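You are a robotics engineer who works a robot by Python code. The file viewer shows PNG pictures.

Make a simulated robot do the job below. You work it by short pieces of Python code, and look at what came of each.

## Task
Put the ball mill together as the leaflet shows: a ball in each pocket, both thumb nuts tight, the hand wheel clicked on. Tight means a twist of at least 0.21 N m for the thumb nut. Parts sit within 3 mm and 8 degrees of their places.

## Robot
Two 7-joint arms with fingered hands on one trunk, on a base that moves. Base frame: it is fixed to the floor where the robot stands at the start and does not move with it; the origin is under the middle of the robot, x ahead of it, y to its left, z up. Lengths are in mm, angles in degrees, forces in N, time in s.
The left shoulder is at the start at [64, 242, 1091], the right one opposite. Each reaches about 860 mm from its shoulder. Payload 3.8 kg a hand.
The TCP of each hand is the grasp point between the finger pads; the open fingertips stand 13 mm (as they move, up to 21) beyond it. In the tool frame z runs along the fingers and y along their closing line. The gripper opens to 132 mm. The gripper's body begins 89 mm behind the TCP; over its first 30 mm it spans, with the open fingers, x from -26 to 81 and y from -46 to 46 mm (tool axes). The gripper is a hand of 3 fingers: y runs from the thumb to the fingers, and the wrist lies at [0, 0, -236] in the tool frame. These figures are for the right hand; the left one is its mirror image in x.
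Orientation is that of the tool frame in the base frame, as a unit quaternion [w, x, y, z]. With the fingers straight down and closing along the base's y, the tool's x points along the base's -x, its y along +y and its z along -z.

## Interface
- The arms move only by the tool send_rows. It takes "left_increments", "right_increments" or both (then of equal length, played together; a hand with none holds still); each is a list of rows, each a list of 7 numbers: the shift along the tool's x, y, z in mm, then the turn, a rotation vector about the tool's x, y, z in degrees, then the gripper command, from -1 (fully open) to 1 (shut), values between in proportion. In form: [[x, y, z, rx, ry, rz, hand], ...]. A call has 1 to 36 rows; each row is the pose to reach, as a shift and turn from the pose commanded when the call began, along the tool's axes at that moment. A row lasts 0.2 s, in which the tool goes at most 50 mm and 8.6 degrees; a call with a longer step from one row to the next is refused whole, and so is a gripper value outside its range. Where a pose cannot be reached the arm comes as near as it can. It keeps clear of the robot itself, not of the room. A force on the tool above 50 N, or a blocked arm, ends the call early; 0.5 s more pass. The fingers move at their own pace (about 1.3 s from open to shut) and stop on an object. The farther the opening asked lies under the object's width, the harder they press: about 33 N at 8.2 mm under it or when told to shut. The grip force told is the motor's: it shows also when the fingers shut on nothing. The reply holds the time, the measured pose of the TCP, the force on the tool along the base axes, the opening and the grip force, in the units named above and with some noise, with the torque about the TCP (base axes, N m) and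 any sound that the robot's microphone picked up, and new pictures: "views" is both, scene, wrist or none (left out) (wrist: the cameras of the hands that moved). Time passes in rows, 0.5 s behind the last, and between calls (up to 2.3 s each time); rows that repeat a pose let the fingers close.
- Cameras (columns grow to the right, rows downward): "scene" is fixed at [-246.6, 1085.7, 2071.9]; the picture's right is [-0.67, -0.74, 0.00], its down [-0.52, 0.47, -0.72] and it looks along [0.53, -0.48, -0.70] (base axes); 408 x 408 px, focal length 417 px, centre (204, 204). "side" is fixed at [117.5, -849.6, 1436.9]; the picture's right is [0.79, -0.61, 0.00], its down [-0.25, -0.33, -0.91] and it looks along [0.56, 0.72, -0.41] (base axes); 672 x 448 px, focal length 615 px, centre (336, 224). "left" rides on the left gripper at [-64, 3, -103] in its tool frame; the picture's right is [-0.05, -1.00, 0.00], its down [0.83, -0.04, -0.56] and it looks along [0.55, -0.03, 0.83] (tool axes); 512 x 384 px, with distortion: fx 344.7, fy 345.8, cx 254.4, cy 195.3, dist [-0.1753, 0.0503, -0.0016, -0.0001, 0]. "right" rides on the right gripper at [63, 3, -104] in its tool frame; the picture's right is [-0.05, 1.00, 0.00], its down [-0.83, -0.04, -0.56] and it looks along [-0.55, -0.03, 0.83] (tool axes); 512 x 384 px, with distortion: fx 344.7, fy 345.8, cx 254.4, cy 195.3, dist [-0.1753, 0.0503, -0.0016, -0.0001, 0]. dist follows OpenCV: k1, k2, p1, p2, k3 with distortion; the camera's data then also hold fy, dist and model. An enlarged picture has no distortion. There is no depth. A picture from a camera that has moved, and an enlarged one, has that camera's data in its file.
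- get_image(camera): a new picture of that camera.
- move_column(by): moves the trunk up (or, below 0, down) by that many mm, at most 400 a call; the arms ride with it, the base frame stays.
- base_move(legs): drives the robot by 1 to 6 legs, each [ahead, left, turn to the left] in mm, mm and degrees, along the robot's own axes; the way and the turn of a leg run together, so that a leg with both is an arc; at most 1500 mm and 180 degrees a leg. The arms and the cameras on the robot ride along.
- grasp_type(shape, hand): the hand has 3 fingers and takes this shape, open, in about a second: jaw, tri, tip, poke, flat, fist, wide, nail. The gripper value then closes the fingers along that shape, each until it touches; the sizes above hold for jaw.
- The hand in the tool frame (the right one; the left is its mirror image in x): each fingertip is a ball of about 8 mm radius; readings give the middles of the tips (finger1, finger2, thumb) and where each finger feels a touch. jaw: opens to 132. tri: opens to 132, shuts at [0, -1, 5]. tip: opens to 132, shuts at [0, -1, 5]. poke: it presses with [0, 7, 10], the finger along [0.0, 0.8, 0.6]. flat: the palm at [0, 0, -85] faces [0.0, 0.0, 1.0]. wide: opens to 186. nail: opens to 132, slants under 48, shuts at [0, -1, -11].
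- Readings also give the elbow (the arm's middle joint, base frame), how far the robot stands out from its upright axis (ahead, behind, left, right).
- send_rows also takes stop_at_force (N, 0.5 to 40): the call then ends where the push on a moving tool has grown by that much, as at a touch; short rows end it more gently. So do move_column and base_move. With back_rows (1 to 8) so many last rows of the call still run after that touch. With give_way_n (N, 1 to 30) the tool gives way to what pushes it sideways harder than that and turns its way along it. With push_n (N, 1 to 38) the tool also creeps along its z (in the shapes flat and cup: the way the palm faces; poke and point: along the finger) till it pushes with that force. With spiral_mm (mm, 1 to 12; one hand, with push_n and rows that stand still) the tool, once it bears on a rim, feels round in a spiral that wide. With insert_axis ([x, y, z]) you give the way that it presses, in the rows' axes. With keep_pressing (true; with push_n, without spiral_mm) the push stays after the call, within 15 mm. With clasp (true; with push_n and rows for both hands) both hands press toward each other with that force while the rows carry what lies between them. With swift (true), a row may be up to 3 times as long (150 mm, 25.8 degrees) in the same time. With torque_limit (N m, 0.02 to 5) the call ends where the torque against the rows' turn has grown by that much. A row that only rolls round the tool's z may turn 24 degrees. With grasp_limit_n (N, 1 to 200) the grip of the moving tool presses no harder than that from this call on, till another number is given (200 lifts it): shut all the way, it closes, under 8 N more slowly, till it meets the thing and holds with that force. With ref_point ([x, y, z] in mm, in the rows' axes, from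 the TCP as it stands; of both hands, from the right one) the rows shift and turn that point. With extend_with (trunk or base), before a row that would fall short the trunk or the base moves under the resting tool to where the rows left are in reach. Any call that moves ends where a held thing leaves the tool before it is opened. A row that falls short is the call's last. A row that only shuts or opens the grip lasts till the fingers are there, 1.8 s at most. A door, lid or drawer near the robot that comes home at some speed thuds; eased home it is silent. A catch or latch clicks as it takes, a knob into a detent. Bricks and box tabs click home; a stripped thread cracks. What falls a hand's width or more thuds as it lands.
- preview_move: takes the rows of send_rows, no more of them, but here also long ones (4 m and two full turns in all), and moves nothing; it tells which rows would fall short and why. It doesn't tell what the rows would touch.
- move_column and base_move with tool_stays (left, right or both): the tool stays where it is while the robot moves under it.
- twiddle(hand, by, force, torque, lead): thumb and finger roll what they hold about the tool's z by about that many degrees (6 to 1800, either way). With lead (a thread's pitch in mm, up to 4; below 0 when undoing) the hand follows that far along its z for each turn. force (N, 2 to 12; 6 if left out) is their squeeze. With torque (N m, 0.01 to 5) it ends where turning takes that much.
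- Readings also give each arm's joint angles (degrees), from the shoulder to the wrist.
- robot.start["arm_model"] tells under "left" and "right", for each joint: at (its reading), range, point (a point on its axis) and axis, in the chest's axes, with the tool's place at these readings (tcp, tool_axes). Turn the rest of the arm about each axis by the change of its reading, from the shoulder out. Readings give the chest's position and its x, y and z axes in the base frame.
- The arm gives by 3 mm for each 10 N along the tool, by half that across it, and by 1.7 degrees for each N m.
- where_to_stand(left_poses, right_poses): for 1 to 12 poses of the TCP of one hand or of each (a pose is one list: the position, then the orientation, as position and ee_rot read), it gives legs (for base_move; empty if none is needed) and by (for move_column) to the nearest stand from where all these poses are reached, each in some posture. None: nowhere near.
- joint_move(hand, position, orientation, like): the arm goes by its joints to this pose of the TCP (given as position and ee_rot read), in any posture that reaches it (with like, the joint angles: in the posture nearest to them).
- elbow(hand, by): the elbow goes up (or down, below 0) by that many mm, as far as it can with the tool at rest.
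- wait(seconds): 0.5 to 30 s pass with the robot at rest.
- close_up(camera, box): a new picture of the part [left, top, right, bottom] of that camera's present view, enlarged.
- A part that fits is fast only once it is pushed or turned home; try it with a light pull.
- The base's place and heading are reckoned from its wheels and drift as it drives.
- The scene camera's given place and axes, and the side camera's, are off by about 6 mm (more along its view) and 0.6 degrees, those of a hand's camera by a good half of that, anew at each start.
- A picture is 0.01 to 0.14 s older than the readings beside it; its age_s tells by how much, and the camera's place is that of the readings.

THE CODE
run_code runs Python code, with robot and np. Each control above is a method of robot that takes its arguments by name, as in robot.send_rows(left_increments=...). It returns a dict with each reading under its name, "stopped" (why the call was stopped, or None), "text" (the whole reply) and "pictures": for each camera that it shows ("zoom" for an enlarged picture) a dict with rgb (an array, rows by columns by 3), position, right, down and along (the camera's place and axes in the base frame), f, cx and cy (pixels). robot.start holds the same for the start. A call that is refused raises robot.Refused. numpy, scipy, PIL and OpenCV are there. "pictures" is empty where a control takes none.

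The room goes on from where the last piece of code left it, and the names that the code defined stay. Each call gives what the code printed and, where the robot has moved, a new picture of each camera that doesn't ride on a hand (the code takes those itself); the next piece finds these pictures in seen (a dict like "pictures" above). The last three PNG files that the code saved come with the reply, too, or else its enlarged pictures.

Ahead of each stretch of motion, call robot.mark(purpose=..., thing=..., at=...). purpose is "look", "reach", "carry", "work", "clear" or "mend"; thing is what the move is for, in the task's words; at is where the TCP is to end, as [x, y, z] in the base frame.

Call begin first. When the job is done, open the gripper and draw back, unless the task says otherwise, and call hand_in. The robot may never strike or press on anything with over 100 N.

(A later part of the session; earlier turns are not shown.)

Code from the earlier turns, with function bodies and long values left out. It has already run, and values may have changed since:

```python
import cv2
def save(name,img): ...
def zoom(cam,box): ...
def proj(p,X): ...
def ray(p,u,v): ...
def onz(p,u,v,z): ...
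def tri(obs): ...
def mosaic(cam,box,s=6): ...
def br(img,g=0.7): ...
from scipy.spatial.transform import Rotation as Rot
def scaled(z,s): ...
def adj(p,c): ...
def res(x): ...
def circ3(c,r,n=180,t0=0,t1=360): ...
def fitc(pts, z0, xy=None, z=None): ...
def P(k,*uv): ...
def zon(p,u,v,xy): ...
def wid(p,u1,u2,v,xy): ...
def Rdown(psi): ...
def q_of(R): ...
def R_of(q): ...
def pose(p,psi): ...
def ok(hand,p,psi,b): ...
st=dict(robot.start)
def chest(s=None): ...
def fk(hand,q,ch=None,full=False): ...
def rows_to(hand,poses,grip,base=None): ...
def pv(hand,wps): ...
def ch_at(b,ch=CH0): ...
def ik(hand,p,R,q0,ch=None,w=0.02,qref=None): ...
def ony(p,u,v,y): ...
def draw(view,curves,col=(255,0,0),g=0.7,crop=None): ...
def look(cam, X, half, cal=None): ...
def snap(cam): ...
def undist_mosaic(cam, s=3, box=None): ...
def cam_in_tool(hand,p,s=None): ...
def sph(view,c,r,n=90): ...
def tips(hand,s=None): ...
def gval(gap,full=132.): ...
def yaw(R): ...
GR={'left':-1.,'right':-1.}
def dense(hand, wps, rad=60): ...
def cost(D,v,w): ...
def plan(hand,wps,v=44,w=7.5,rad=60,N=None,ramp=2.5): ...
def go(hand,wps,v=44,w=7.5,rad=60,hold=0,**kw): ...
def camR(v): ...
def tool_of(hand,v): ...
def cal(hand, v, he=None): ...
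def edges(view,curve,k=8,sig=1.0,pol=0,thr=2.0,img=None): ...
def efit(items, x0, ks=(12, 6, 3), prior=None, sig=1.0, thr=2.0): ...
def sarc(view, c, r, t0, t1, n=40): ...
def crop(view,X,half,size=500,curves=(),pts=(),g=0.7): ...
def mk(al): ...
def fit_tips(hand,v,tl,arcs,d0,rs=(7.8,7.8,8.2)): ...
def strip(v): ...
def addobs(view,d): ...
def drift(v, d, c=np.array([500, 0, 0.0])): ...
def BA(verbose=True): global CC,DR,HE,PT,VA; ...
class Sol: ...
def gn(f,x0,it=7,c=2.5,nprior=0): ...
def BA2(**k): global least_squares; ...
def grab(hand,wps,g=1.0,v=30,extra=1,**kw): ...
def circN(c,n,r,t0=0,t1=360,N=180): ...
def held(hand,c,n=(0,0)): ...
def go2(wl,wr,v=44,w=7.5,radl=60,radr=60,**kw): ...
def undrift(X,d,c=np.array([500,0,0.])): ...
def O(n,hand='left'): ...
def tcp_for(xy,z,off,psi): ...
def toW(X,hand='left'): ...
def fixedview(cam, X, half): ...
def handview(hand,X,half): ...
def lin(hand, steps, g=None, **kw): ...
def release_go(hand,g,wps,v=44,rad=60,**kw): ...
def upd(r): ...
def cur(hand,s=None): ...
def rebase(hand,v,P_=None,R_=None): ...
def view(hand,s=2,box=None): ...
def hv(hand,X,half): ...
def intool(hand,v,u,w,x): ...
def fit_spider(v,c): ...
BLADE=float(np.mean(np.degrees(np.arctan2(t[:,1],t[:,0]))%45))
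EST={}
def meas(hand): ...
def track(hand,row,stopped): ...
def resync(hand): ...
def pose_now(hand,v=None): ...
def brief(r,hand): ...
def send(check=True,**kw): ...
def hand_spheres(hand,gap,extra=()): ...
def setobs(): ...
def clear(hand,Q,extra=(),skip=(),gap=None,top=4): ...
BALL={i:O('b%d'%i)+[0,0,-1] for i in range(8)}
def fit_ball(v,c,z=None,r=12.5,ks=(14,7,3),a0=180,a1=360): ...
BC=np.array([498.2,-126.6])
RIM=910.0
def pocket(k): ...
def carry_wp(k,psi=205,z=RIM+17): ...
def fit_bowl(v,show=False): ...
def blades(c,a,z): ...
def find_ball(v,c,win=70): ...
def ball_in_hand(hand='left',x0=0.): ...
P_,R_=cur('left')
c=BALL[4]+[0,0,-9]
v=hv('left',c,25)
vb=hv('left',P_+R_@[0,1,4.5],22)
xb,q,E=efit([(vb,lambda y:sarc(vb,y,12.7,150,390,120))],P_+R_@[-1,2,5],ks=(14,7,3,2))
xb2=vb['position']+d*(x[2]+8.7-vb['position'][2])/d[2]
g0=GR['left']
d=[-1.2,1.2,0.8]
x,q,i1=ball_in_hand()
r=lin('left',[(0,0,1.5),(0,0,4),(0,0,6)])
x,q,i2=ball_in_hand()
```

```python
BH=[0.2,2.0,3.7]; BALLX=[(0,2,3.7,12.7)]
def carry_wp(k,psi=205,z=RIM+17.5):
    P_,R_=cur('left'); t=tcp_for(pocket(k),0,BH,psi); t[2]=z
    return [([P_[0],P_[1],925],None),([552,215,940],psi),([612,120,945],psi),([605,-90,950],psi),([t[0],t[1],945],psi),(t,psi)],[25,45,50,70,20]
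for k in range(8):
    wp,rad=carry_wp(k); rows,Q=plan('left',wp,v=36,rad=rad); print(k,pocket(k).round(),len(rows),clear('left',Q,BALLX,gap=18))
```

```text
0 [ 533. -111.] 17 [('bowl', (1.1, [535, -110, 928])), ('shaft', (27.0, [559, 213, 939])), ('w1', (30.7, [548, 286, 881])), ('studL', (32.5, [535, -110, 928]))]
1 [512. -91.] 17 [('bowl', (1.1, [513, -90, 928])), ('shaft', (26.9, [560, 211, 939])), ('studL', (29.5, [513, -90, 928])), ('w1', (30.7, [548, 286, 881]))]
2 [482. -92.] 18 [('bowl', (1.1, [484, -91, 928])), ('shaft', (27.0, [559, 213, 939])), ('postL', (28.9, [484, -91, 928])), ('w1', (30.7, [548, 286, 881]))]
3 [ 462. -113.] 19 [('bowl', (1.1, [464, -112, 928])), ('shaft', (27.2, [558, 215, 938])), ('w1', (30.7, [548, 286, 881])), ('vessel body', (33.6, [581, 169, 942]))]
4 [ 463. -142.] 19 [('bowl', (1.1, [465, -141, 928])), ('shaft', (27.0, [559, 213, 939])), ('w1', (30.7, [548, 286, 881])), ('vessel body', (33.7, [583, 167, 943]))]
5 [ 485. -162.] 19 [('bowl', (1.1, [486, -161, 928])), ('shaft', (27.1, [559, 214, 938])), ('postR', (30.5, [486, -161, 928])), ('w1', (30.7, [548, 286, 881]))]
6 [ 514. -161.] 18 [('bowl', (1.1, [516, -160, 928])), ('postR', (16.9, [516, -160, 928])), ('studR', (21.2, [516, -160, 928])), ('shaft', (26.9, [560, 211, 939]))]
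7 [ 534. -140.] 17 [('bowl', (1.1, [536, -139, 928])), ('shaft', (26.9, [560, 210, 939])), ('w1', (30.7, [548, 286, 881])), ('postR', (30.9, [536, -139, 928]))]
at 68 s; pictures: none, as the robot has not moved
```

```python
wp,rad=carry_wp(4)
robot.mark(purpose='carry',thing='ball',at=wp[-1][0].tolist())
r=go('left',wp,v=34,rad=rad)
x,q,i2=ball_in_hand(); print(x,q)
v=view('left',3); xb,q=fit_bowl(v); print(xb,q); P_,R_=cur('left'); bp=P_+R_@[0,x[0],x[1]]; print('ball rel',bp-xb,'want',pocket(4)-BC)
save('a.png',draw(scaled(v,2/3),[circ3(xb,59.7)]+blades(xb,BLADE,xb[2]-19.8)))
```

```text
t=72.2 L pos=[465.4, -140.6, 927.0] F=[0.5, -0.5, -0.9] T=[-0.04, -0.01, 0.04] gap=18.5 grip=11.7 touch=[[-8.7, 10.7, 4.8], [8.0, 12.2, 6.0], [-0.2, -9.4, 4.3]] q=[140, 23, -90, 110, -69, 69, 136]
   est [ 465.2  -141.    926.92] yaw 204.9 innov [ 0.09  0.62 -1.  ]
[2.52 6.38] (0.8, 0.59, 79)
[ 498.56 -126.32  910.35] (0.56, 0.79, 131)
ball rel [-35.64 -15.74  10.18] want [-34.78 -15.79]
at 72 s; pictures: scene, side, a.png
```

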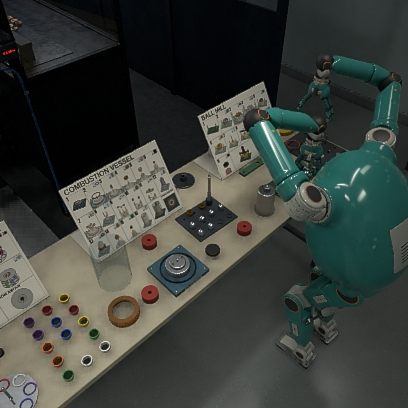

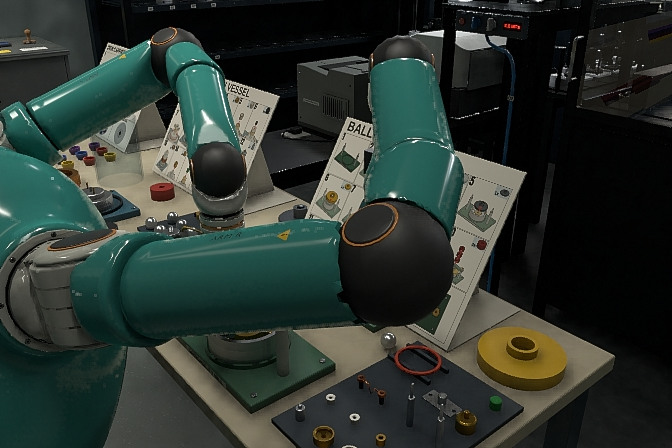

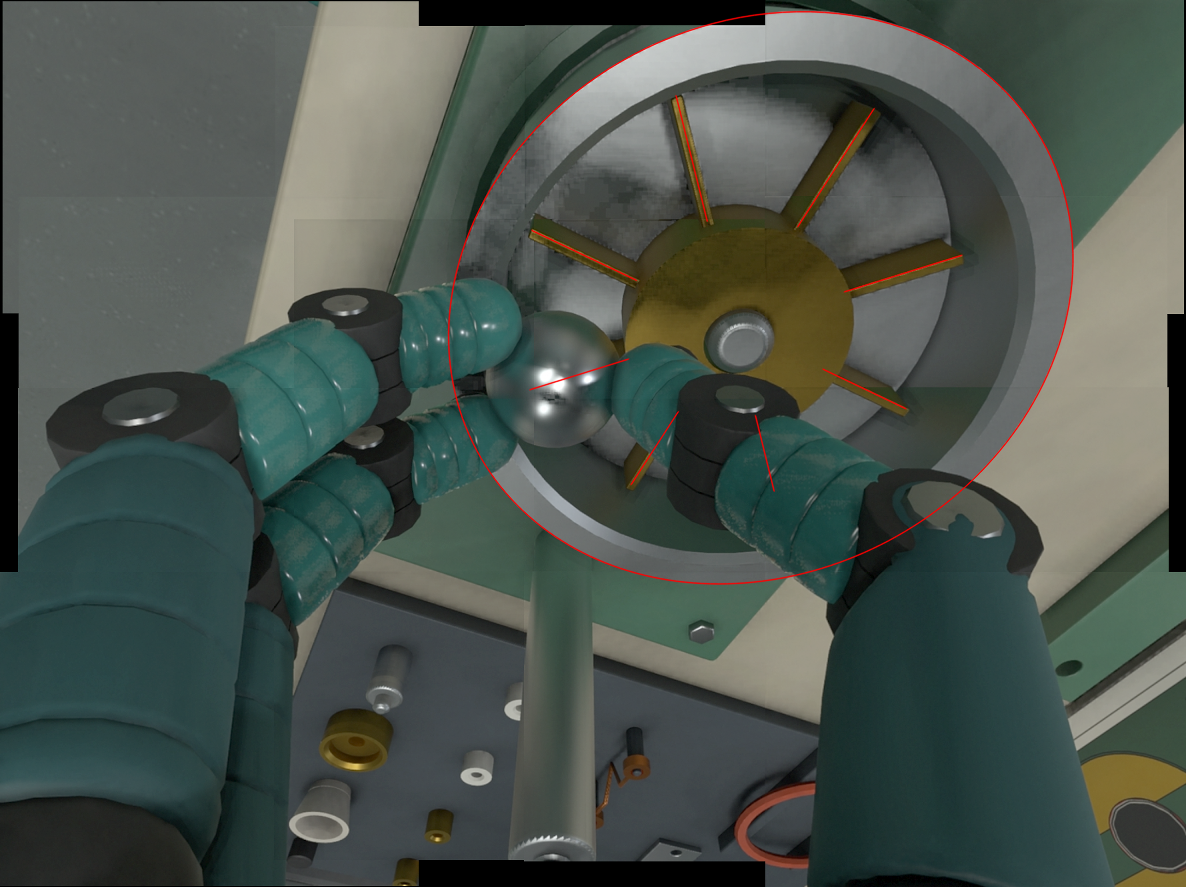

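```python
P_,R_=cur('left'); vb=hv('left',P_+R_@[0,1,4.5],30)
save('a.png',np.hstack([i1,draw(vb,[sph(vb,P_+R_@[0,2.3,3.6],12.7)])])); print(st['left_fingertips'])
```

```text
[[-12.3, 16.2, 4.3], [12.7, 17.1, 5.1], [0.5, -16.9, 3.3]]
at 72 s; pictures: a.png
```

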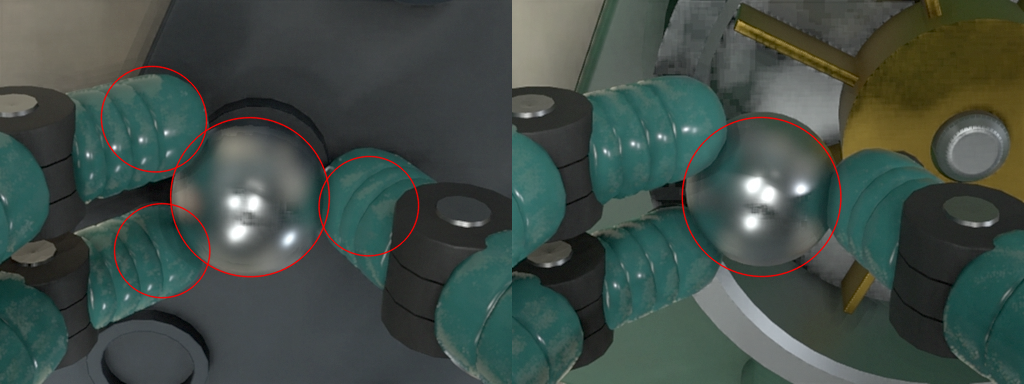

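```python
BC=np.array([498.4,-126.5])
for i in BALL: BALL[i]=BALL[i]+[0.3,-0.5,0]; BALL[i][2]=872.3
def fetch_wp(i,psi=205):
    P_,R_=cur('left'); t=tcp_for(BALL[i],BALL[i][2],[0,2.0,5.0],psi); g=gval(36)
    wp=[([P_[0],P_[1],950],None,g),([605,-90,955],205,g),([612,120,950],205,g),([552,215,945],205,g)]; rad=[18,70,50,45]
    if t[0]>570 and t[1]>300: wp.append(([555,290,940],psi,g)); rad.append(40)
    wp+=[([t[0],t[1],925],psi,g),(t,psi,g)]; rad.append(28)
    return wp,rad
def drop_go(hand,wp,rad,v=42):
    GR[hand]=gval(30); rows,Q=plan(hand,wp,v=v,rad=rad); c=clear(hand,Q,skip=('bowl',)); print(len(rows),c[:2]); assert c[0][1][0]>4
    return send(**{hand+'_increments':[[0,0,0,0,0,0,gval(30)]]*2+rows+[rows[-1]]})
def ball_near(i,ring=None):
    P_,R_=cur('left'); vb=hv('left',P_+R_@[0,2,4.5],22)
    xb,q,E=efit([(vb,lambda y:sarc(vb,y,12.7,150,390,120))],BALL[i],ks=(20,12,6,3,2),prior=[3,3,3]); t=R_.T@(xb-P_); out=[t.copy(),q]; z=xb[2]+1.5
    if ring is not None:
        c=BALL[ring]+[0,0,-8.7]+np.r_[(xb-BALL[i])[:2],0]; v=hv('left',c,25)
        x,q2,E=efit([(v,lambda x:circ3(x[:3],9.5)),(v,lambda x:circ3(x[:3],12.0,120))],c,ks=(10,5,3,2),prior=[3,3,3]); out+=[x,q2]
        if q2[1]>0.6: z=x[2]+8.7
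    d=xb-vb['position']; X=vb['position']+d*(z-vb['position'][2])/d[2]; t=R_.T@(X-P_); print('ball in tool',t,X,out)
    return t,draw(vb,[sph(vb,xb,12.7)])
def bowl_pic(half=62):
    v=hv('right',[*BC,895],half); return br(v['rgb'])
wp,rad=fetch_wp(6)
robot.mark(purpose='reach',thing='ball',at=wp[-1][0].tolist())
r=drop_go('left',wp,rad)
t,i1=ball_near(6,5); save('a.png',np.hstack([i1,bowl_pic()]))
```

```text
18 [('shaft', (24.7, [563, 207, 944])), ('vessel body', (31.0, [580, 170, 947]))]
t=77.2 L pos=[548.6, 338.3, 878.5] F=[0.2, 0.1, -0.1] T=[0.0, -0.02, -0.03] gap=36.1 grip=0.0 q=[115, 107, -100, 128, -83, 73, 67]
   est [548.92 337.63 877.98] yaw 204.9 innov [-0.49  0.6   1.06]
ball in tool [1.43 0.41 5.37] [549.15 336.16 872.61] [array([3.01, 0.45, 8.23]), (0.47, 0.78, 85), array([548.45, 287.08, 863.91]), (0.35, 0.88, 303)]
at 77 s; pictures: scene, side, a.png
```

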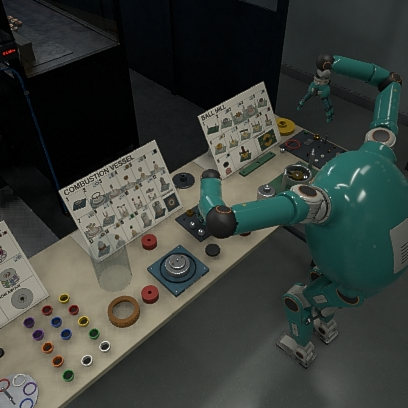

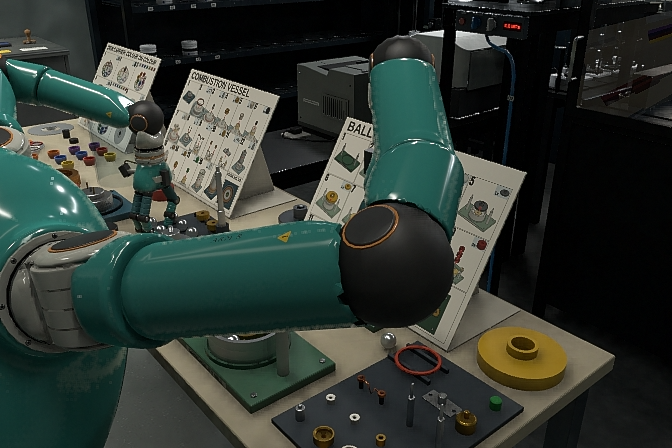

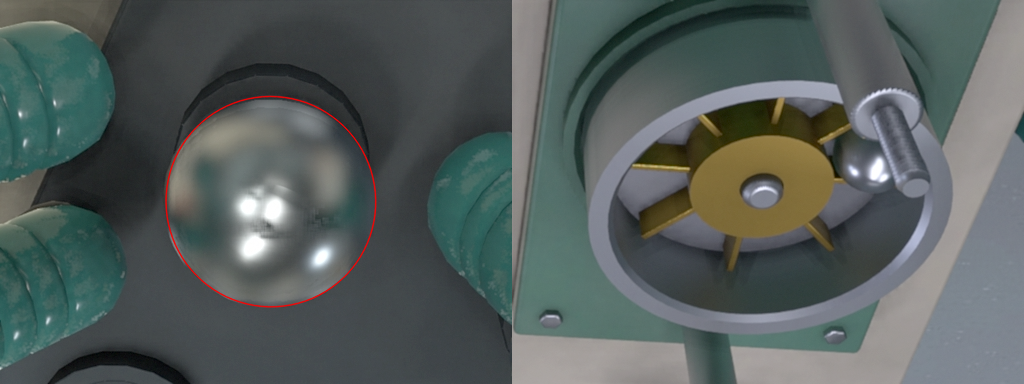

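```python
def pinch(hand,t,want=(0,1.5,3.0),gap=9,lim=28):
    d=[float(a) for a in np.array(t)-want]; g0=GR[hand]
    r=send(**{hand+'_increments':[d+[0,0,0,g0],d+[0,0,0,gval(gap)],d+[0,0,0,gval(gap)]]},grasp_limit_n=lim)
    x,q,im=ball_in_hand(hand); print('in hand',x,q,r[hand+'_fingertips']); return x,im
x,i1=pinch('left',t); save('a.png',i1)
```

```text
t=78.4 L pos=[549.9, 336.6, 875.3] F=[-0.1, 0.4, -0.1] Fm=[-0.06, 0.44, 0.09] T=[-0.03, -0.02, -0.01] gap=19.6 grip=27.9 touch=[[-7.4, 12.1, 4.4], [7.9, 11.8, 4.0], [-0.3, -10.1, 2.7]] q=[115, 107, -100, 128, -84, 72, 68]
   est [550.47 336.53 875.18] yaw 204.9 innov [-0.09 -0.61 -0.98]
in hand [2.61 3.54] (0.5, 0.72, 74) [[-12.4, 15.5, 4.9], [11.1, 15.2, 4.5], [0.4, -15.9, 3.4]]
at 78 s; pictures: scene, side, a.png
```

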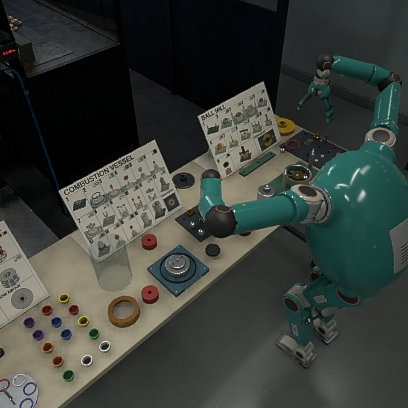

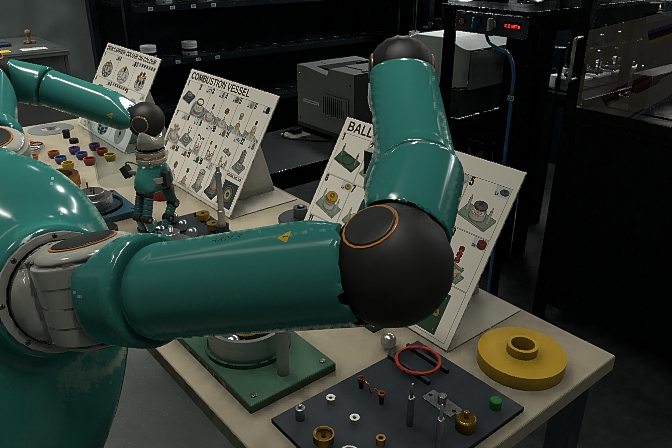

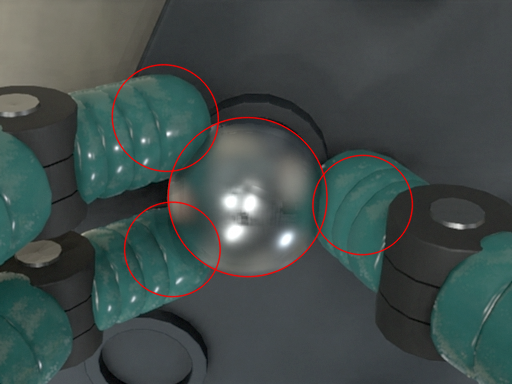

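```python
BH=[0.2,2.4,3.7]
def carry_wp(k,psi=205,z=RIM+17.5):
    P_,R_=cur('left'); t=tcp_for(pocket(k),0,BH,psi); t[2]=z
    wp=[([P_[0],P_[1],925],None)]; rad=[25]
    if P_[0]>570 and P_[1]>300: wp.append(([555,290,940],psi)); rad.append(40)
    return wp+[([552,215,940],psi),([612,120,945],psi),([605,-90,950],psi),([t[0],t[1],945],psi),(t,psi)],rad+[45,50,70,20]
def carry_ball(k,wr=None):
    wp,rad=wr or carry_wp(k); rows,Q=plan('left',wp,v=36,rad=rad,ramp=3); c=clear('left',Q,BALLX,gap=18,skip=('bowl',)); print(len(rows),c[:2]); assert c[0][1][0]>4
    robot.mark(purpose='carry',thing='ball',at=wp[-1][0].tolist())
    r=send(left_increments=rows)
    x,q,i2=ball_in_hand(); print('in hand',x,q)
    v=view('left',2); xb,q=fit_bowl(v); P_,R_=cur('left'); bp=P_+R_@[0,x[0],np.clip(x[1],2,7)]; e=(bp-xb)[:2]-(pocket(k)-BC); print('bowl',xb,q,'error',e,'height',P_[2]-xb[2])
    im=draw(v,[circ3(xb,59.7)]+blades(xb,BLADE,xb[2]-19.8)); im=cv2.resize(im[:640],None,fx=.6,fy=.6,interpolation=cv2.INTER_AREA)
    return e,np.hstack([i2,im])
e,im=carry_ball(3); save('a.png',im)
```

```text
21 [('shaft', (26.2, [561, 210, 940])), ('vessel body', (33.9, [584, 164, 943]))]
t=83.1 L pos=[464.6, -113.4, 928.7] F=[-0.1, 0.8, -0.7] T=[0.02, -0.03, 0.01] gap=18.8 grip=28.0 touch=[[-8.0, 12.0, 3.9], [7.8, 11.4, 4.1], [0.4, -10.5, 3.8]] q=[139, 27, -89, 116, -70, 69, 137]
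   est [ 464.97 -113.05  927.93] yaw 204.9 innov [ 0.4  -1.95  0.71]
in hand [2.48 3.22] (0.18, 0.91, 78)
bowl [ 498.56 -125.41  909.71] (0.32, 0.93, 125) error [-0.08 -2.12] height 18.22350135372949
at 83 s; pictures: scene, side, a.png
```

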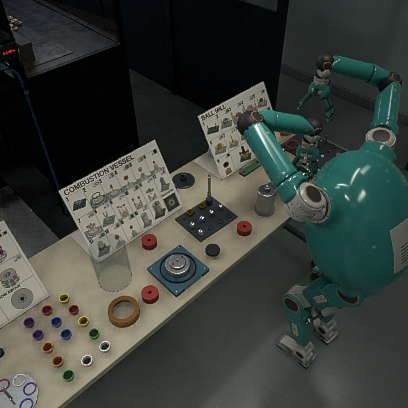

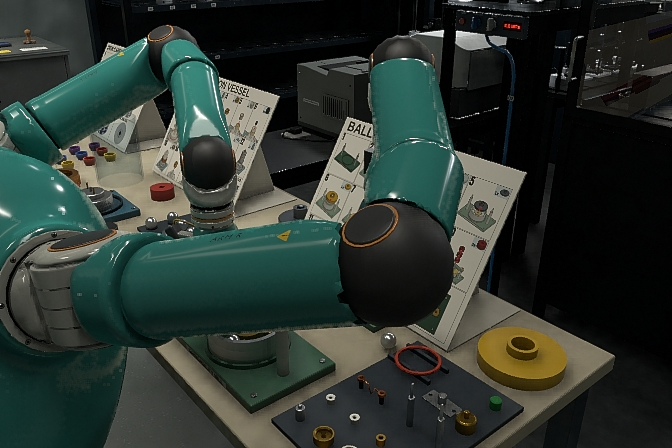

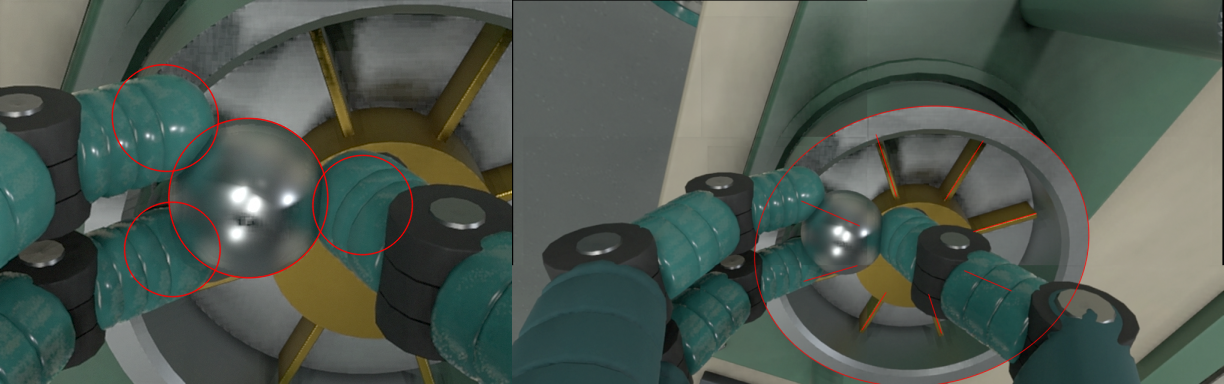

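```python
def drop_go(hand,wp,rad,e=(0,0),dz=0,v=42):
    g0=GR[hand]; P_,R_=cur(hand); d=[float(a) for a in R_.T@np.array([-e[0],-e[1],dz])]
    pre=[d+[0,0,0,g0]]*2 if np.linalg.norm(d)>1.2 else []
    if not pre: d=[0,0,0]
    GR[hand]=gval(30); rows,Q=plan(hand,wp,v=v,rad=rad); GR[hand]=g0; c=clear(hand,Q,skip=('bowl',),gap=34); print(len(rows),c[:2]); assert c[0][1][0]>4
    return send(**{hand+'_increments':pre+[d+[0,0,0,gval(30)]]*2+rows+[rows[-1]]})
wp,rad=fetch_wp(7)
robot.mark(purpose='reach',thing='ball',at=wp[-1][0].tolist())
r=drop_go('left',wp,rad,e,-1)
t,i1=ball_near(7,6); save('a.png',np.hstack([i1,bowl_pic()]))
```

```text
19 [('shaft', (24.6, [559, 216, 944])), ('wheel', (25.3, [550, 388, 877]))]
t=88.9 L pos=[547.9, 389.3, 877.1] F=[-0.4, 0.0, -0.2] T=[0.01, 0.01, 0.0] gap=36.0 grip=0.2 q=[112, 113, -99, 123, -82, 73, 57]
   est [548.21 388.34 877.28] yaw 205.1 innov [-3.07  1.14 -0.04]
ball in tool [3.25 0.33 5.13] [549.29 385.27 872.14] [array([5.48, 0.37, 9.04]), (0.68, 0.66, 89), array([548.97, 333.96, 863.44]), (0.57, 0.65, 94)]
at 89 s; pictures: scene, side, a.png
```

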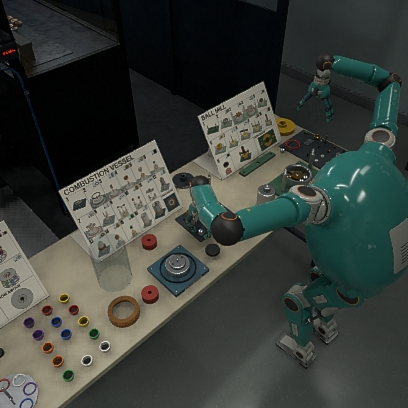

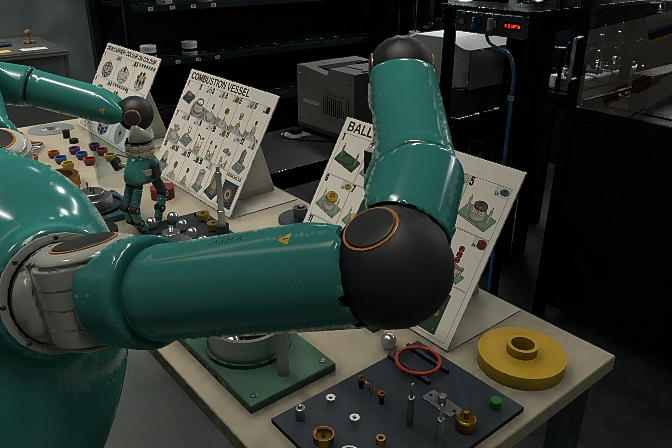

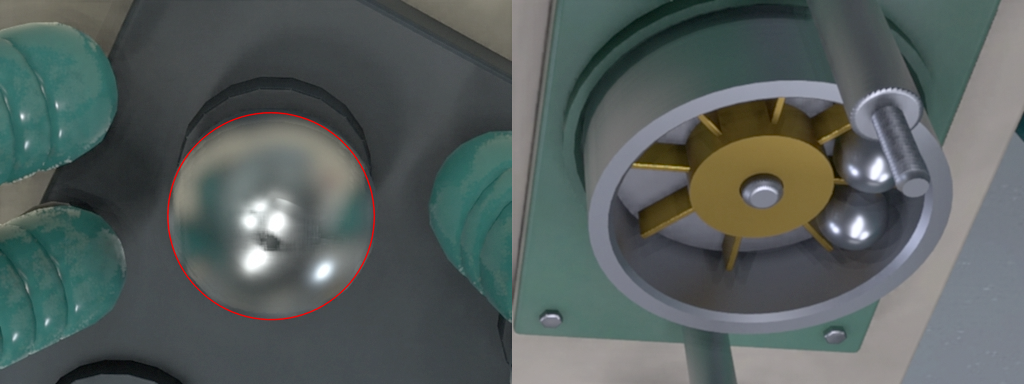

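```python
x,i1=pinch('left',t)
if 1<x[1]<4.3 and st['left_grasp_force']>20:
    e,im=carry_ball(2); save('a.png',im)
else: save('a.png',i1)
```

```text
t=90.1 L pos=[550.4, 385.7, 873.8] F=[-0.4, 0.5, -0.1] Fm=[-0.02, -0.34, 0.14] T=[-0.04, 0.0, -0.02] gap=19.7 grip=28.4 touch=[[-7.9, 13.0, 4.5], [7.4, 12.0, 3.9], [0.4, -9.9, 3.4]] q=[112, 112, -99, 123, -82, 73, 57]
   est [550.66 385.93 874.48] yaw 205.2 innov [ 0.01  0.08 -1.5 ]
in hand [2.75 0.3 ] (0.34, 0.93, 43) [[-12.4, 17.3, 4.0], [12.1, 16.5, 4.3], [0.7, -14.5, 3.2]]
at 90 s; pictures: scene, side, a.png
```

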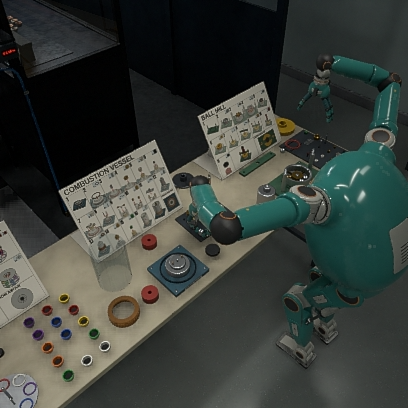

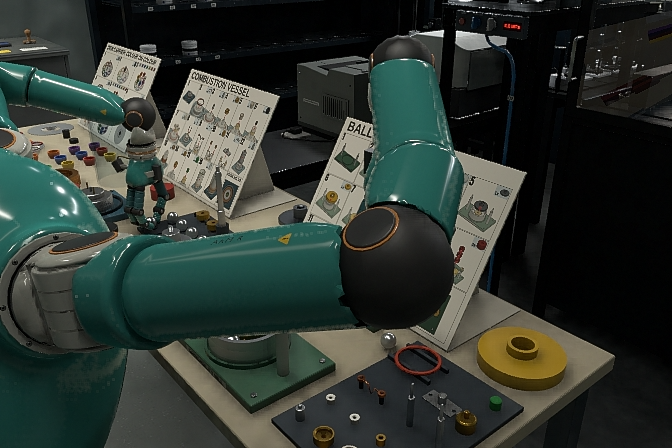

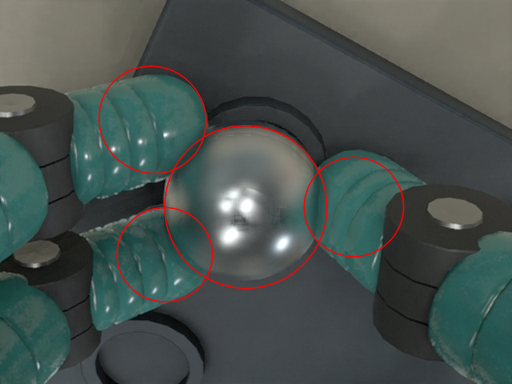

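```python
def ball_in_hand(hand='left',x0=0.):
    P_,R_=cur(hand); v=hv(hand,P_+R_@[0,1,4.5],30)
    f=lambda x:P_+R_@[x0,x[0],x[1]]
    x,q,E=efit([(v,lambda x:sarc(v,f(x),12.7,232,318,60))],[2.5,3.5],ks=(14,7,3),prior=[1,5])
    return x,q,draw(v,[sph(v,f(x),12.7)])
print(ball_in_hand()[:2])
e,im=carry_ball(2); save('a.png',im)
```

```text
(array([3.03, 2.59]), (0.46, 0.77, 53))
21 [('shaft', (26.1, [559, 216, 939])), ('wheel', (27.8, [551, 386, 874]))]
t=94.8 L pos=[486.7, -89.9, 928.5] F=[-0.3, -0.3, -0.8] T=[0.02, 0.01, 0.03] gap=19.6 grip=28.0 touch=[[-7.9, 11.8, 3.9], [7.6, 12.3, 3.3], [-0.1, -10.1, 2.6]] q=[138, 32, -90, 117, -71, 69, 133]
   est [485.83 -90.26 927.59] yaw 204.9 innov [1.81 0.42 0.14]
in hand [2.74 2.09] (0.26, 0.79, 57)
bowl [ 497.82 -126.25  909.62] (0.52, 0.85, 125) error [1.32 0.05] height 17.96812314566705
at 95 s; pictures: scene, side, a.png
```

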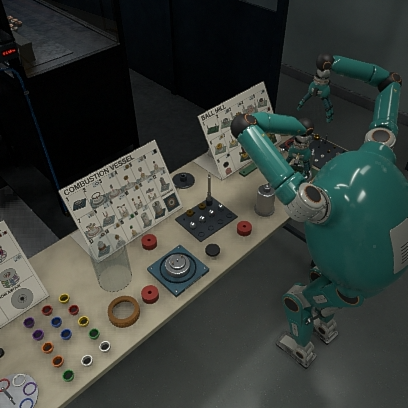

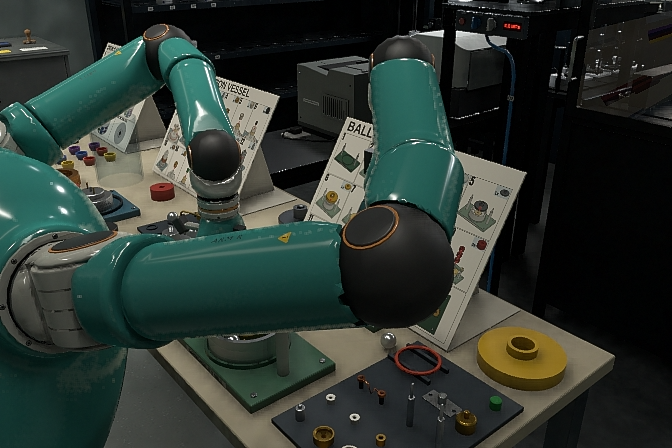

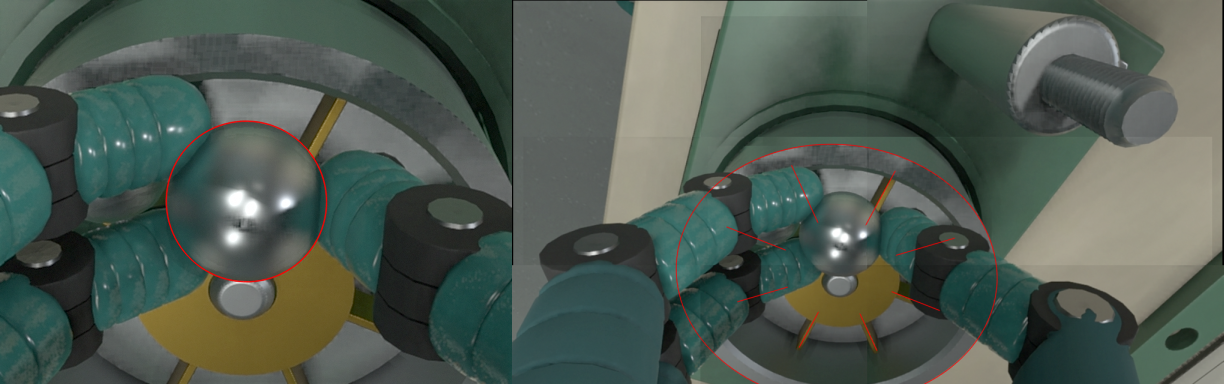

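```python
def ball_near(i,ring=None):
    P_,R_=cur('left'); vb=hv('left',P_+R_@[0,2,4.5],22)
    xb,q,E=efit([(vb,lambda y:sarc(vb,y,12.7,150,390,120))],BALL[i],ks=(24,12,6,3,2),prior=[3,3,1]); z=872.2; out=[q]
    if ring is not None:
        c=BALL[ring]+[0,0,-8.7]+np.r_[(xb-BALL[i])[:2],0]; v=hv('left',c,25)
        x,q2,E=efit([(v,lambda x:circ3(x[:3],9.5)),(v,lambda x:circ3(x[:3],12.0,120))],c,ks=(10,5,3,2),prior=[3,3,3]); out+=[x,q2]
        if q2[1]>0.75 and q2[2]>200: z=x[2]+8.7
    d=xb-vb['position']; X=vb['position']+d*(z-vb['position'][2])/d[2]; t=R_.T@(X-P_); print('ball in tool',t,X,out)
    return t,draw(vb,[sph(vb,xb,12.7)])
wp,rad=fetch_wp(3)
robot.mark(purpose='reach',thing='ball',at=wp[-1][0].tolist())
r=drop_go('left',wp,rad,e,-0.7)
t,i1=ball_near(3); save('a.png',np.hstack([i1,bowl_pic()]))
```

```text
18 [('shaft', (24.3, [560, 217, 945])), ('postL', (29.7, [486, -90, 928]))]
t=100.3 L pos=[597.6, 386.7, 876.9] F=[-0.1, -0.3, 0.1] T=[0.0, -0.03, 0.02] gap=35.3 grip=0.1 q=[112, 104, -99, 114, -80, 73, 55]
   est [598.48 386.86 876.83] yaw 204.9 innov [-2.96 -0.52 -0.72]
ball in tool [ 2.91 -0.16  4.63] [599.86 384.29 872.2 ] [(0.58, 0.76, 91)]
at 100 s; pictures: scene, side, a.png
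```

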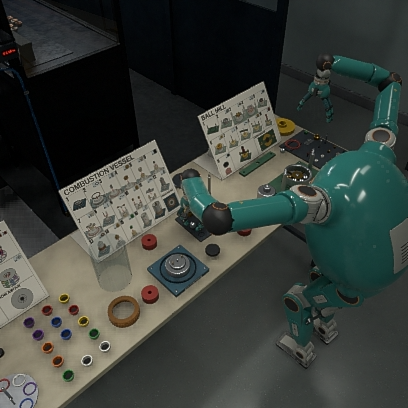

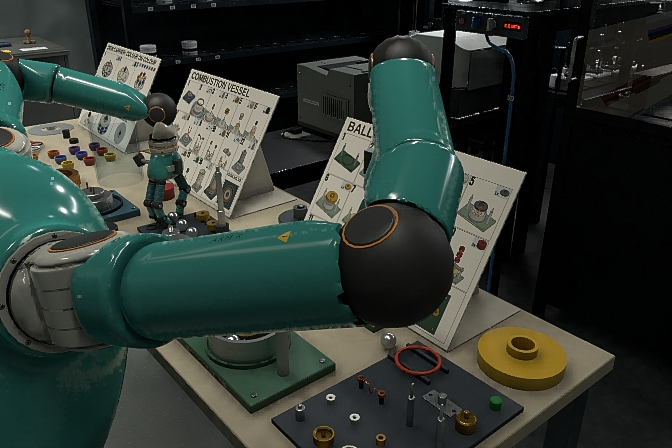

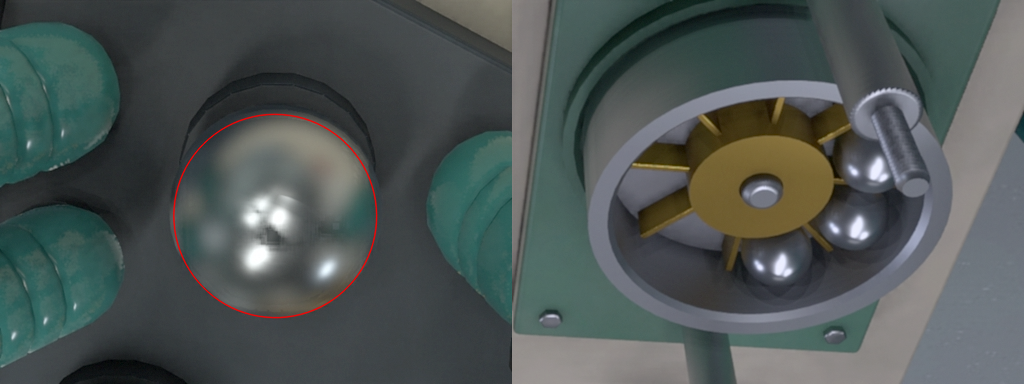

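```python
x,i1=pinch('left',t,want=(0,1.3,2.8))
if 0.5<x[1]<4.3 and st['left_grasp_force']>20:
    e,im=carry_ball(1); save('a.png',im)
else: save('a.png',i1)
```

```text
t=101.6 L pos=[600.4, 384.2, 875.1] F=[0.3, -0.1, 0.1] Fm=[0.03, -0.42, -0.26] T=[-0.03, 0.01, 0.03] gap=19.3 grip=28.4 touch=[[-8.3, 12.8, 4.1], [7.2, 12.0, 4.0], [-0.1, -9.8, 3.0]] q=[112, 104, -99, 113, -80, 73, 55]
   est [600.62 384.49 874.95] yaw 204.8 innov [-0.97 -0.78 -0.12]
in hand [2.85 4.05] (0.22, 0.84, 51) [[-11.8, 17.4, 4.1], [12.4, 16.4, 4.6], [-0.1, -16.3, 3.1]]
21 [('shaft', (26.7, [558, 221, 940])), ('studL', (29.5, [514, -90, 928]))]
t=106.2 L pos=[516.4, -87.3, 927.7] F=[-0.2, -0.6, -0.4] T=[0.02, -0.02, -0.01] gap=19.4 grip=27.7 touch=[[-8.1, 11.8, 3.8], [7.8, 11.6, 3.2], [0.1, -10.5, 2.9]] q=[137, 34, -91, 113, -70, 71, 127]
   est [515.61 -88.44 927.27] yaw 205.1 innov [ 2.71  1.77 -0.37]
in hand [3.83 2.23] (1.39, 0.36, 58)
bowl [ 496.64 -126.78  908.73] (0.24, 0.96, 113) error [2.06 0.95] height 18.54315130104817
at 106 s; pictures: scene, side, a.png
```

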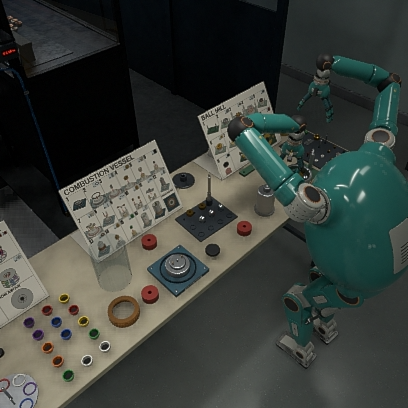

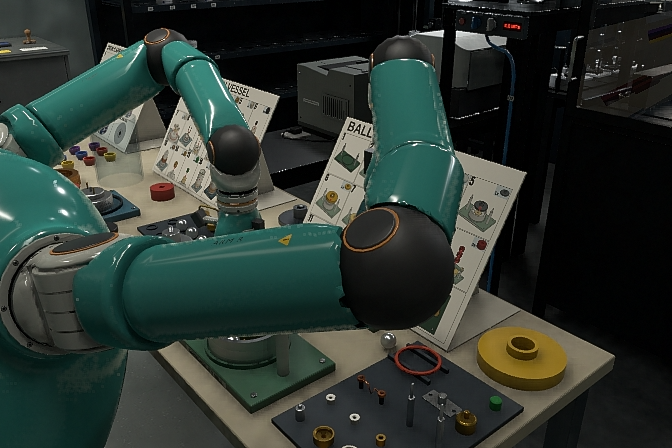

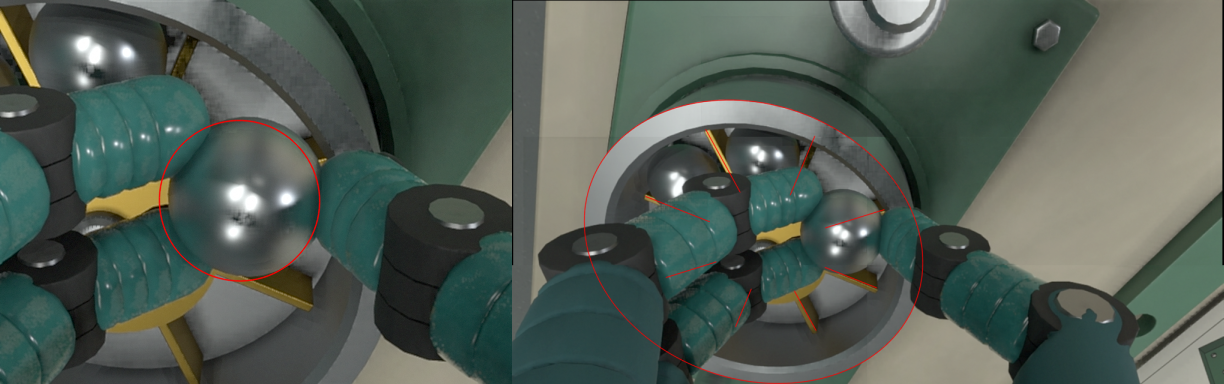

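```python
YB={'left':0.2,'right':0.0}
def rows_to(hand,poses,grip,base=None):
    p0,R0=base or cur(hand); out=[]; Rb=Rot.from_euler('z',YB[hand],degrees=True).as_matrix()@R0
    for i,(p,R) in enumerate(poses):
        g=grip[i] if hasattr(grip,'__len__') else grip
        out.append([float(a) for a in np.r_[Rb.T@(np.array(p)-p0),np.degrees(Rot.from_matrix(R0.T@R).as_rotvec()),g]])
    return out
def track(hand,row,stopped):
    P_,R_,var=EST[hand]; Pm,Rm=meas(hand)
    Pp=P_+Rot.from_euler('z',YB[hand],degrees=True).as_matrix()@R_@np.array(row[:3]); Rp=R_@Rot.from_rotvec(np.radians(row[3:6])).as_matrix()
    var=var+0.25**2+(0.0015*np.linalg.norm(row[:3]))**2; k=var/(var+0.7**2)
    if stopped or np.linalg.norm(Pm-Pp)>3.5: k=1.; var=0.7**2
    else: var*=1-k
    kr=1. if np.degrees(Rot.from_matrix(Rm@Rp.T).magnitude())>0.5 else 0.3
    EST[hand]=[Pp+k*(Pm-Pp),Rot.from_rotvec(kr*Rot.from_matrix(Rm@Rp.T).as_rotvec()).as_matrix()@Rp,var]
    return Pm-Pp
def carry_ball(k,wr=None):
    wp,rad=wr or carry_wp(k); rows,Q=plan('left',wp,v=38,rad=rad,ramp=3); c=clear('left',Q,BALLX,gap=18,skip=('bowl',)); print(len(rows),c[:2]); assert c[0][1][0]>4
    robot.mark(purpose='carry',thing='ball',at=wp[-1][0].tolist())
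    r=send(left_increments=rows)
    x,q,i2=ball_in_hand(); print('in hand',x,q)
    v=view('left',2); xb,q=fit_bowl(v); P_,R_=cur('left'); bp=P_+R_@[0,2.6,3]; e=(bp-xb)[:2]-(pocket(k)-BC); print('bowl',xb,q,'error',e,'height',P_[2]-xb[2])
    im=draw(v,[circ3(xb,59.7)]+blades(xb,BLADE,xb[2]-19.8)); im=cv2.resize(im[:640],None,fx=.6,fy=.6,interpolation=cv2.INTER_AREA)
    return e,np.hstack([i2,im])
BC=np.array([498.0,-126.4]); RIM=909.5
for i in(2,): BALL[i]=BALL[i]+[0.3,-1.0,0]
wp,rad=fetch_wp(2)
robot.mark(purpose='reach',thing='ball',at=wp[-1][0].tolist())
r=drop_go('left',wp,rad,[2.9,1.3],-1.2)
t,i1=ball_near(2); save('a.png',np.hstack([i1,bowl_pic()]))
```

```text
17 [('nut2', (4.5, [600, 336, 877])), ('shaft', (24.7, [560, 213, 945]))]
t=111.4 L pos=[600.2, 333.4, 879.8] F=[-0.6, -0.3, 1.0] T=[0.03, 0.01, 0.02] gap=37.0 grip=0.1 q=[118, 99, -103, 118, -80, 73, 65]
   est [600.49 334.27 878.39] yaw 205.1 innov [ 0.33 -2.49  1.76]
ball in tool [-3.13  1.34  6.19] [597.94 336.54 872.2 ] [(0.24, 0.83, 88)]
at 111 s; pictures: scene, side, a.png
```

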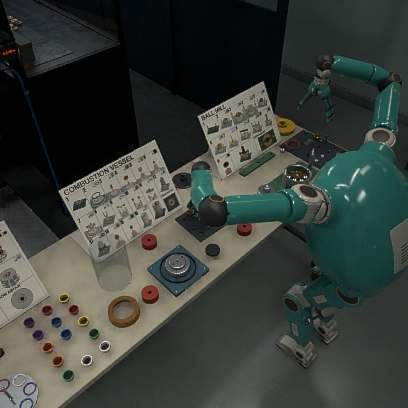

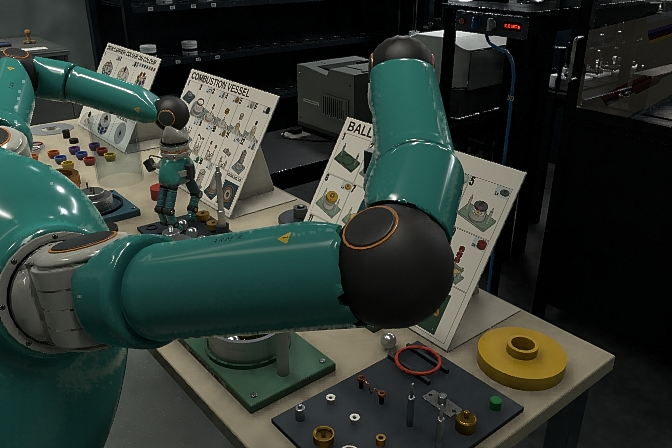

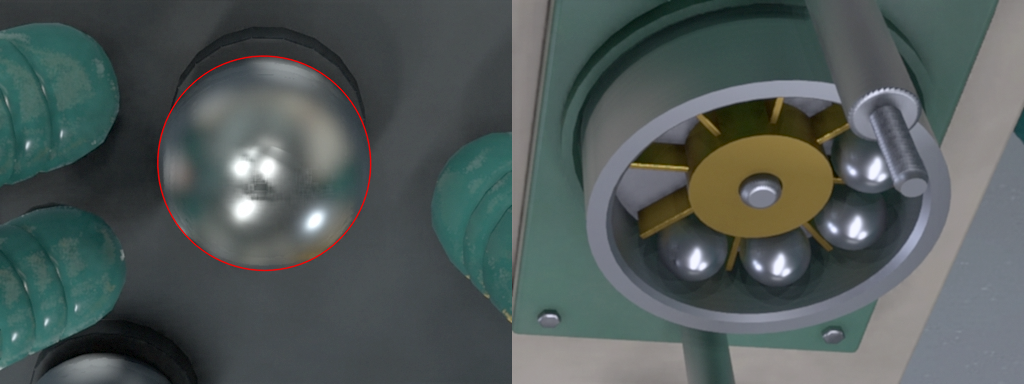

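```python
x,i1=pinch('left',[-2.8,1.3,6.8],want=(0,1.3,2.8))
if 0.5<x[1]<4.3 and st['left_grasp_force']>20:
    e,im=carry_ball(0); save('a.png',im)
else: save('a.png',i1)
```

```text
t=112.7 L pos=[599.6, 336.9, 874.7] F=[0.5, -0.8, -0.6] Fm=[-0.05, 0.5, -0.18] T=[0.01, 0.0, 0.0] gap=19.5 grip=28.2 touch=[[-8.2, 11.5, 3.3], [7.9, 11.6, 4.6], [-0.4, -9.2, 2.7]] q=[117, 99, -103, 118, -81, 72, 65]
   est [599.3  336.74 874.51] yaw 205.1 innov [ 0.04 -0.13  0.29]
in hand [2.48 2.84] (0.48, 0.65, 54) [[-12.2, 16.1, 4.2], [12.3, 16.2, 5.1], [-0.2, -16.1, 3.0]]
19 [('nut2', (8.4, [599, 337, 875])), ('shaft', (26.1, [559, 219, 941]))]
t=116.9 L pos=[535.5, -108.6, 927.4] F=[-0.6, 0.4, -1.0] T=[-0.02, -0.02, 0.0] gap=19.5 grip=28.4 touch=[[-7.6, 12.2, 4.3], [8.4, 11.5, 3.8], [-0.2, -10.3, 3.5]] q=[136, 30, -91, 106, -70, 72, 124]
   est [ 535.18 -108.85  926.96] yaw 204.9 innov [ 0.51  0.94 -0.9 ]
in hand [2.32 2.35] (0.14, 0.95, 59)
bowl [ 498.07 -126.57  910.54] (0.3, 0.93, 113) error [-0.03  0.84] height 16.422281399764415
at 117 s; pictures: scene, side, a.png
```

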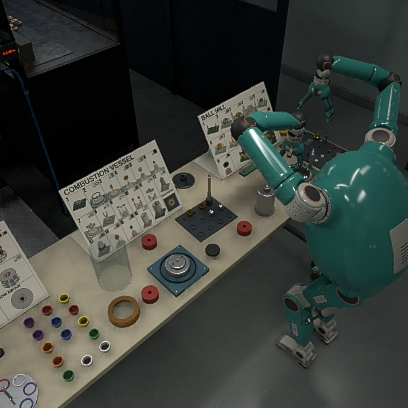

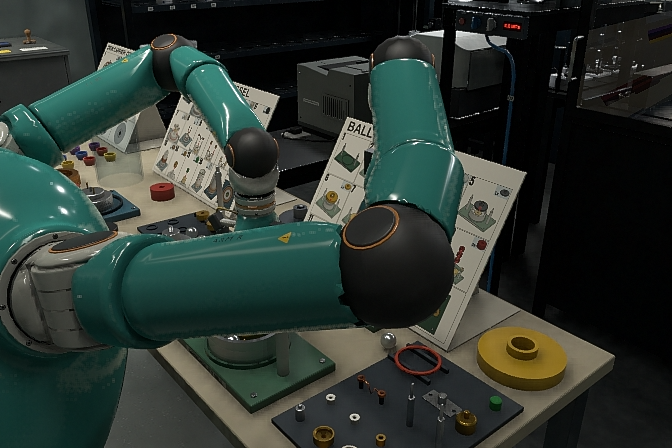

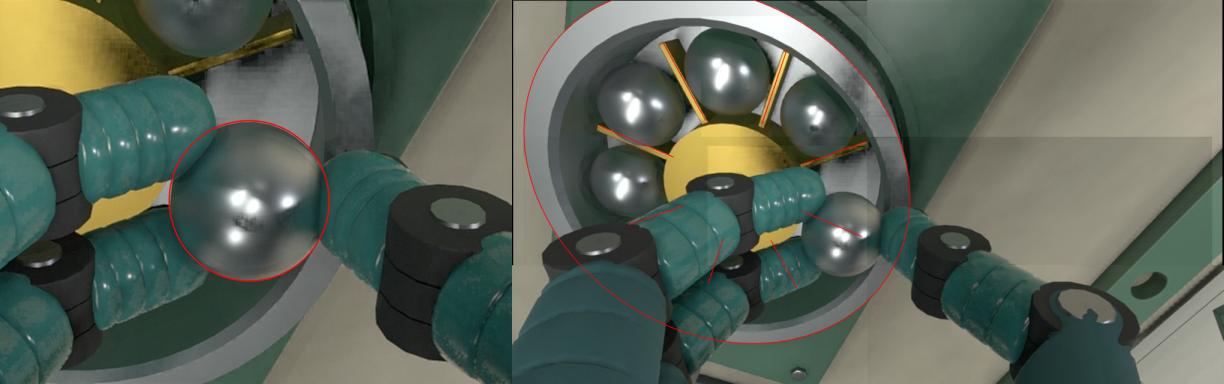

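```python
def fetch_wp2(i,psi):
    P_,R_=cur('left'); t=tcp_for(BALL[i],BALL[i][2],[0,2.0,5.5],psi); g=gval(36)
    return [([P_[0],P_[1],950],None,g),([600,-80,955],208,g),([600,100,950],235,g),([t[0]-12,t[1]-30,935],psi,g),([t[0],t[1],910],psi,g),(t,psi,g)],[18,60,60,30,20]
BALL[0]=np.array([597.6,235.1,872.2]); BALL[1]=np.array([597.9,286.0,872.2])
for psi in(245,255,262):
    wp,rad=fetch_wp2(0,psi); rows,Q=plan('left',wp,rad=rad); print(psi,clear('left',Q,skip=('bowl',),gap=36))
wp,rad=fetch_wp2(0,255)
robot.mark(purpose='reach',thing='ball',at=wp[-1][0].tolist())
r=drop_go('left',wp,rad,e,0)
t,i1=ball_near(0); save('a.png',np.hstack([i1,bowl_pic()]))
```

```text
245 [('shaft', (11.5, [598, 237, 878])), ('holder', (19.6, [598, 237, 878])), ('nut1', (21.0, [598, 237, 878])), ('studL', (31.8, [535, -109, 927]))]
255 [('shaft', (10.6, [598, 237, 878])), ('nut1', (25.4, [598, 237, 878])), ('holder', (26.1, [598, 237, 884])), ('studL', (31.8, [535, -109, 927]))]
262 [('shaft', (7.3, [598, 237, 878])), ('nut1', (29.1, [598, 237, 878])), ('holder', (30.2, [598, 237, 878])), ('studL', (31.8, [535, -109, 927]))]
13 [('shaft', (10.6, [598, 237, 878])), ('nut1', (25.8, [598, 237, 878]))]
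t=120.9 L pos=[598.0, 238.2, 876.9] F=[-0.4, -0.2, -1.0] T=[-0.01, -0.01, 0.02] gap=36.5 grip=0.0 q=[123, 87, -105, 124, -82, 70, 133]
   est [597.77 237.65 877.21] yaw 255.0 innov [-0.61  1.09 -0.87]
ball in tool [-0.81  2.97  5.01] [596.23 234.99 872.2 ] [(0.21, 0.92, 120)]
at 121 s; pictures: scene, side, a.png
```

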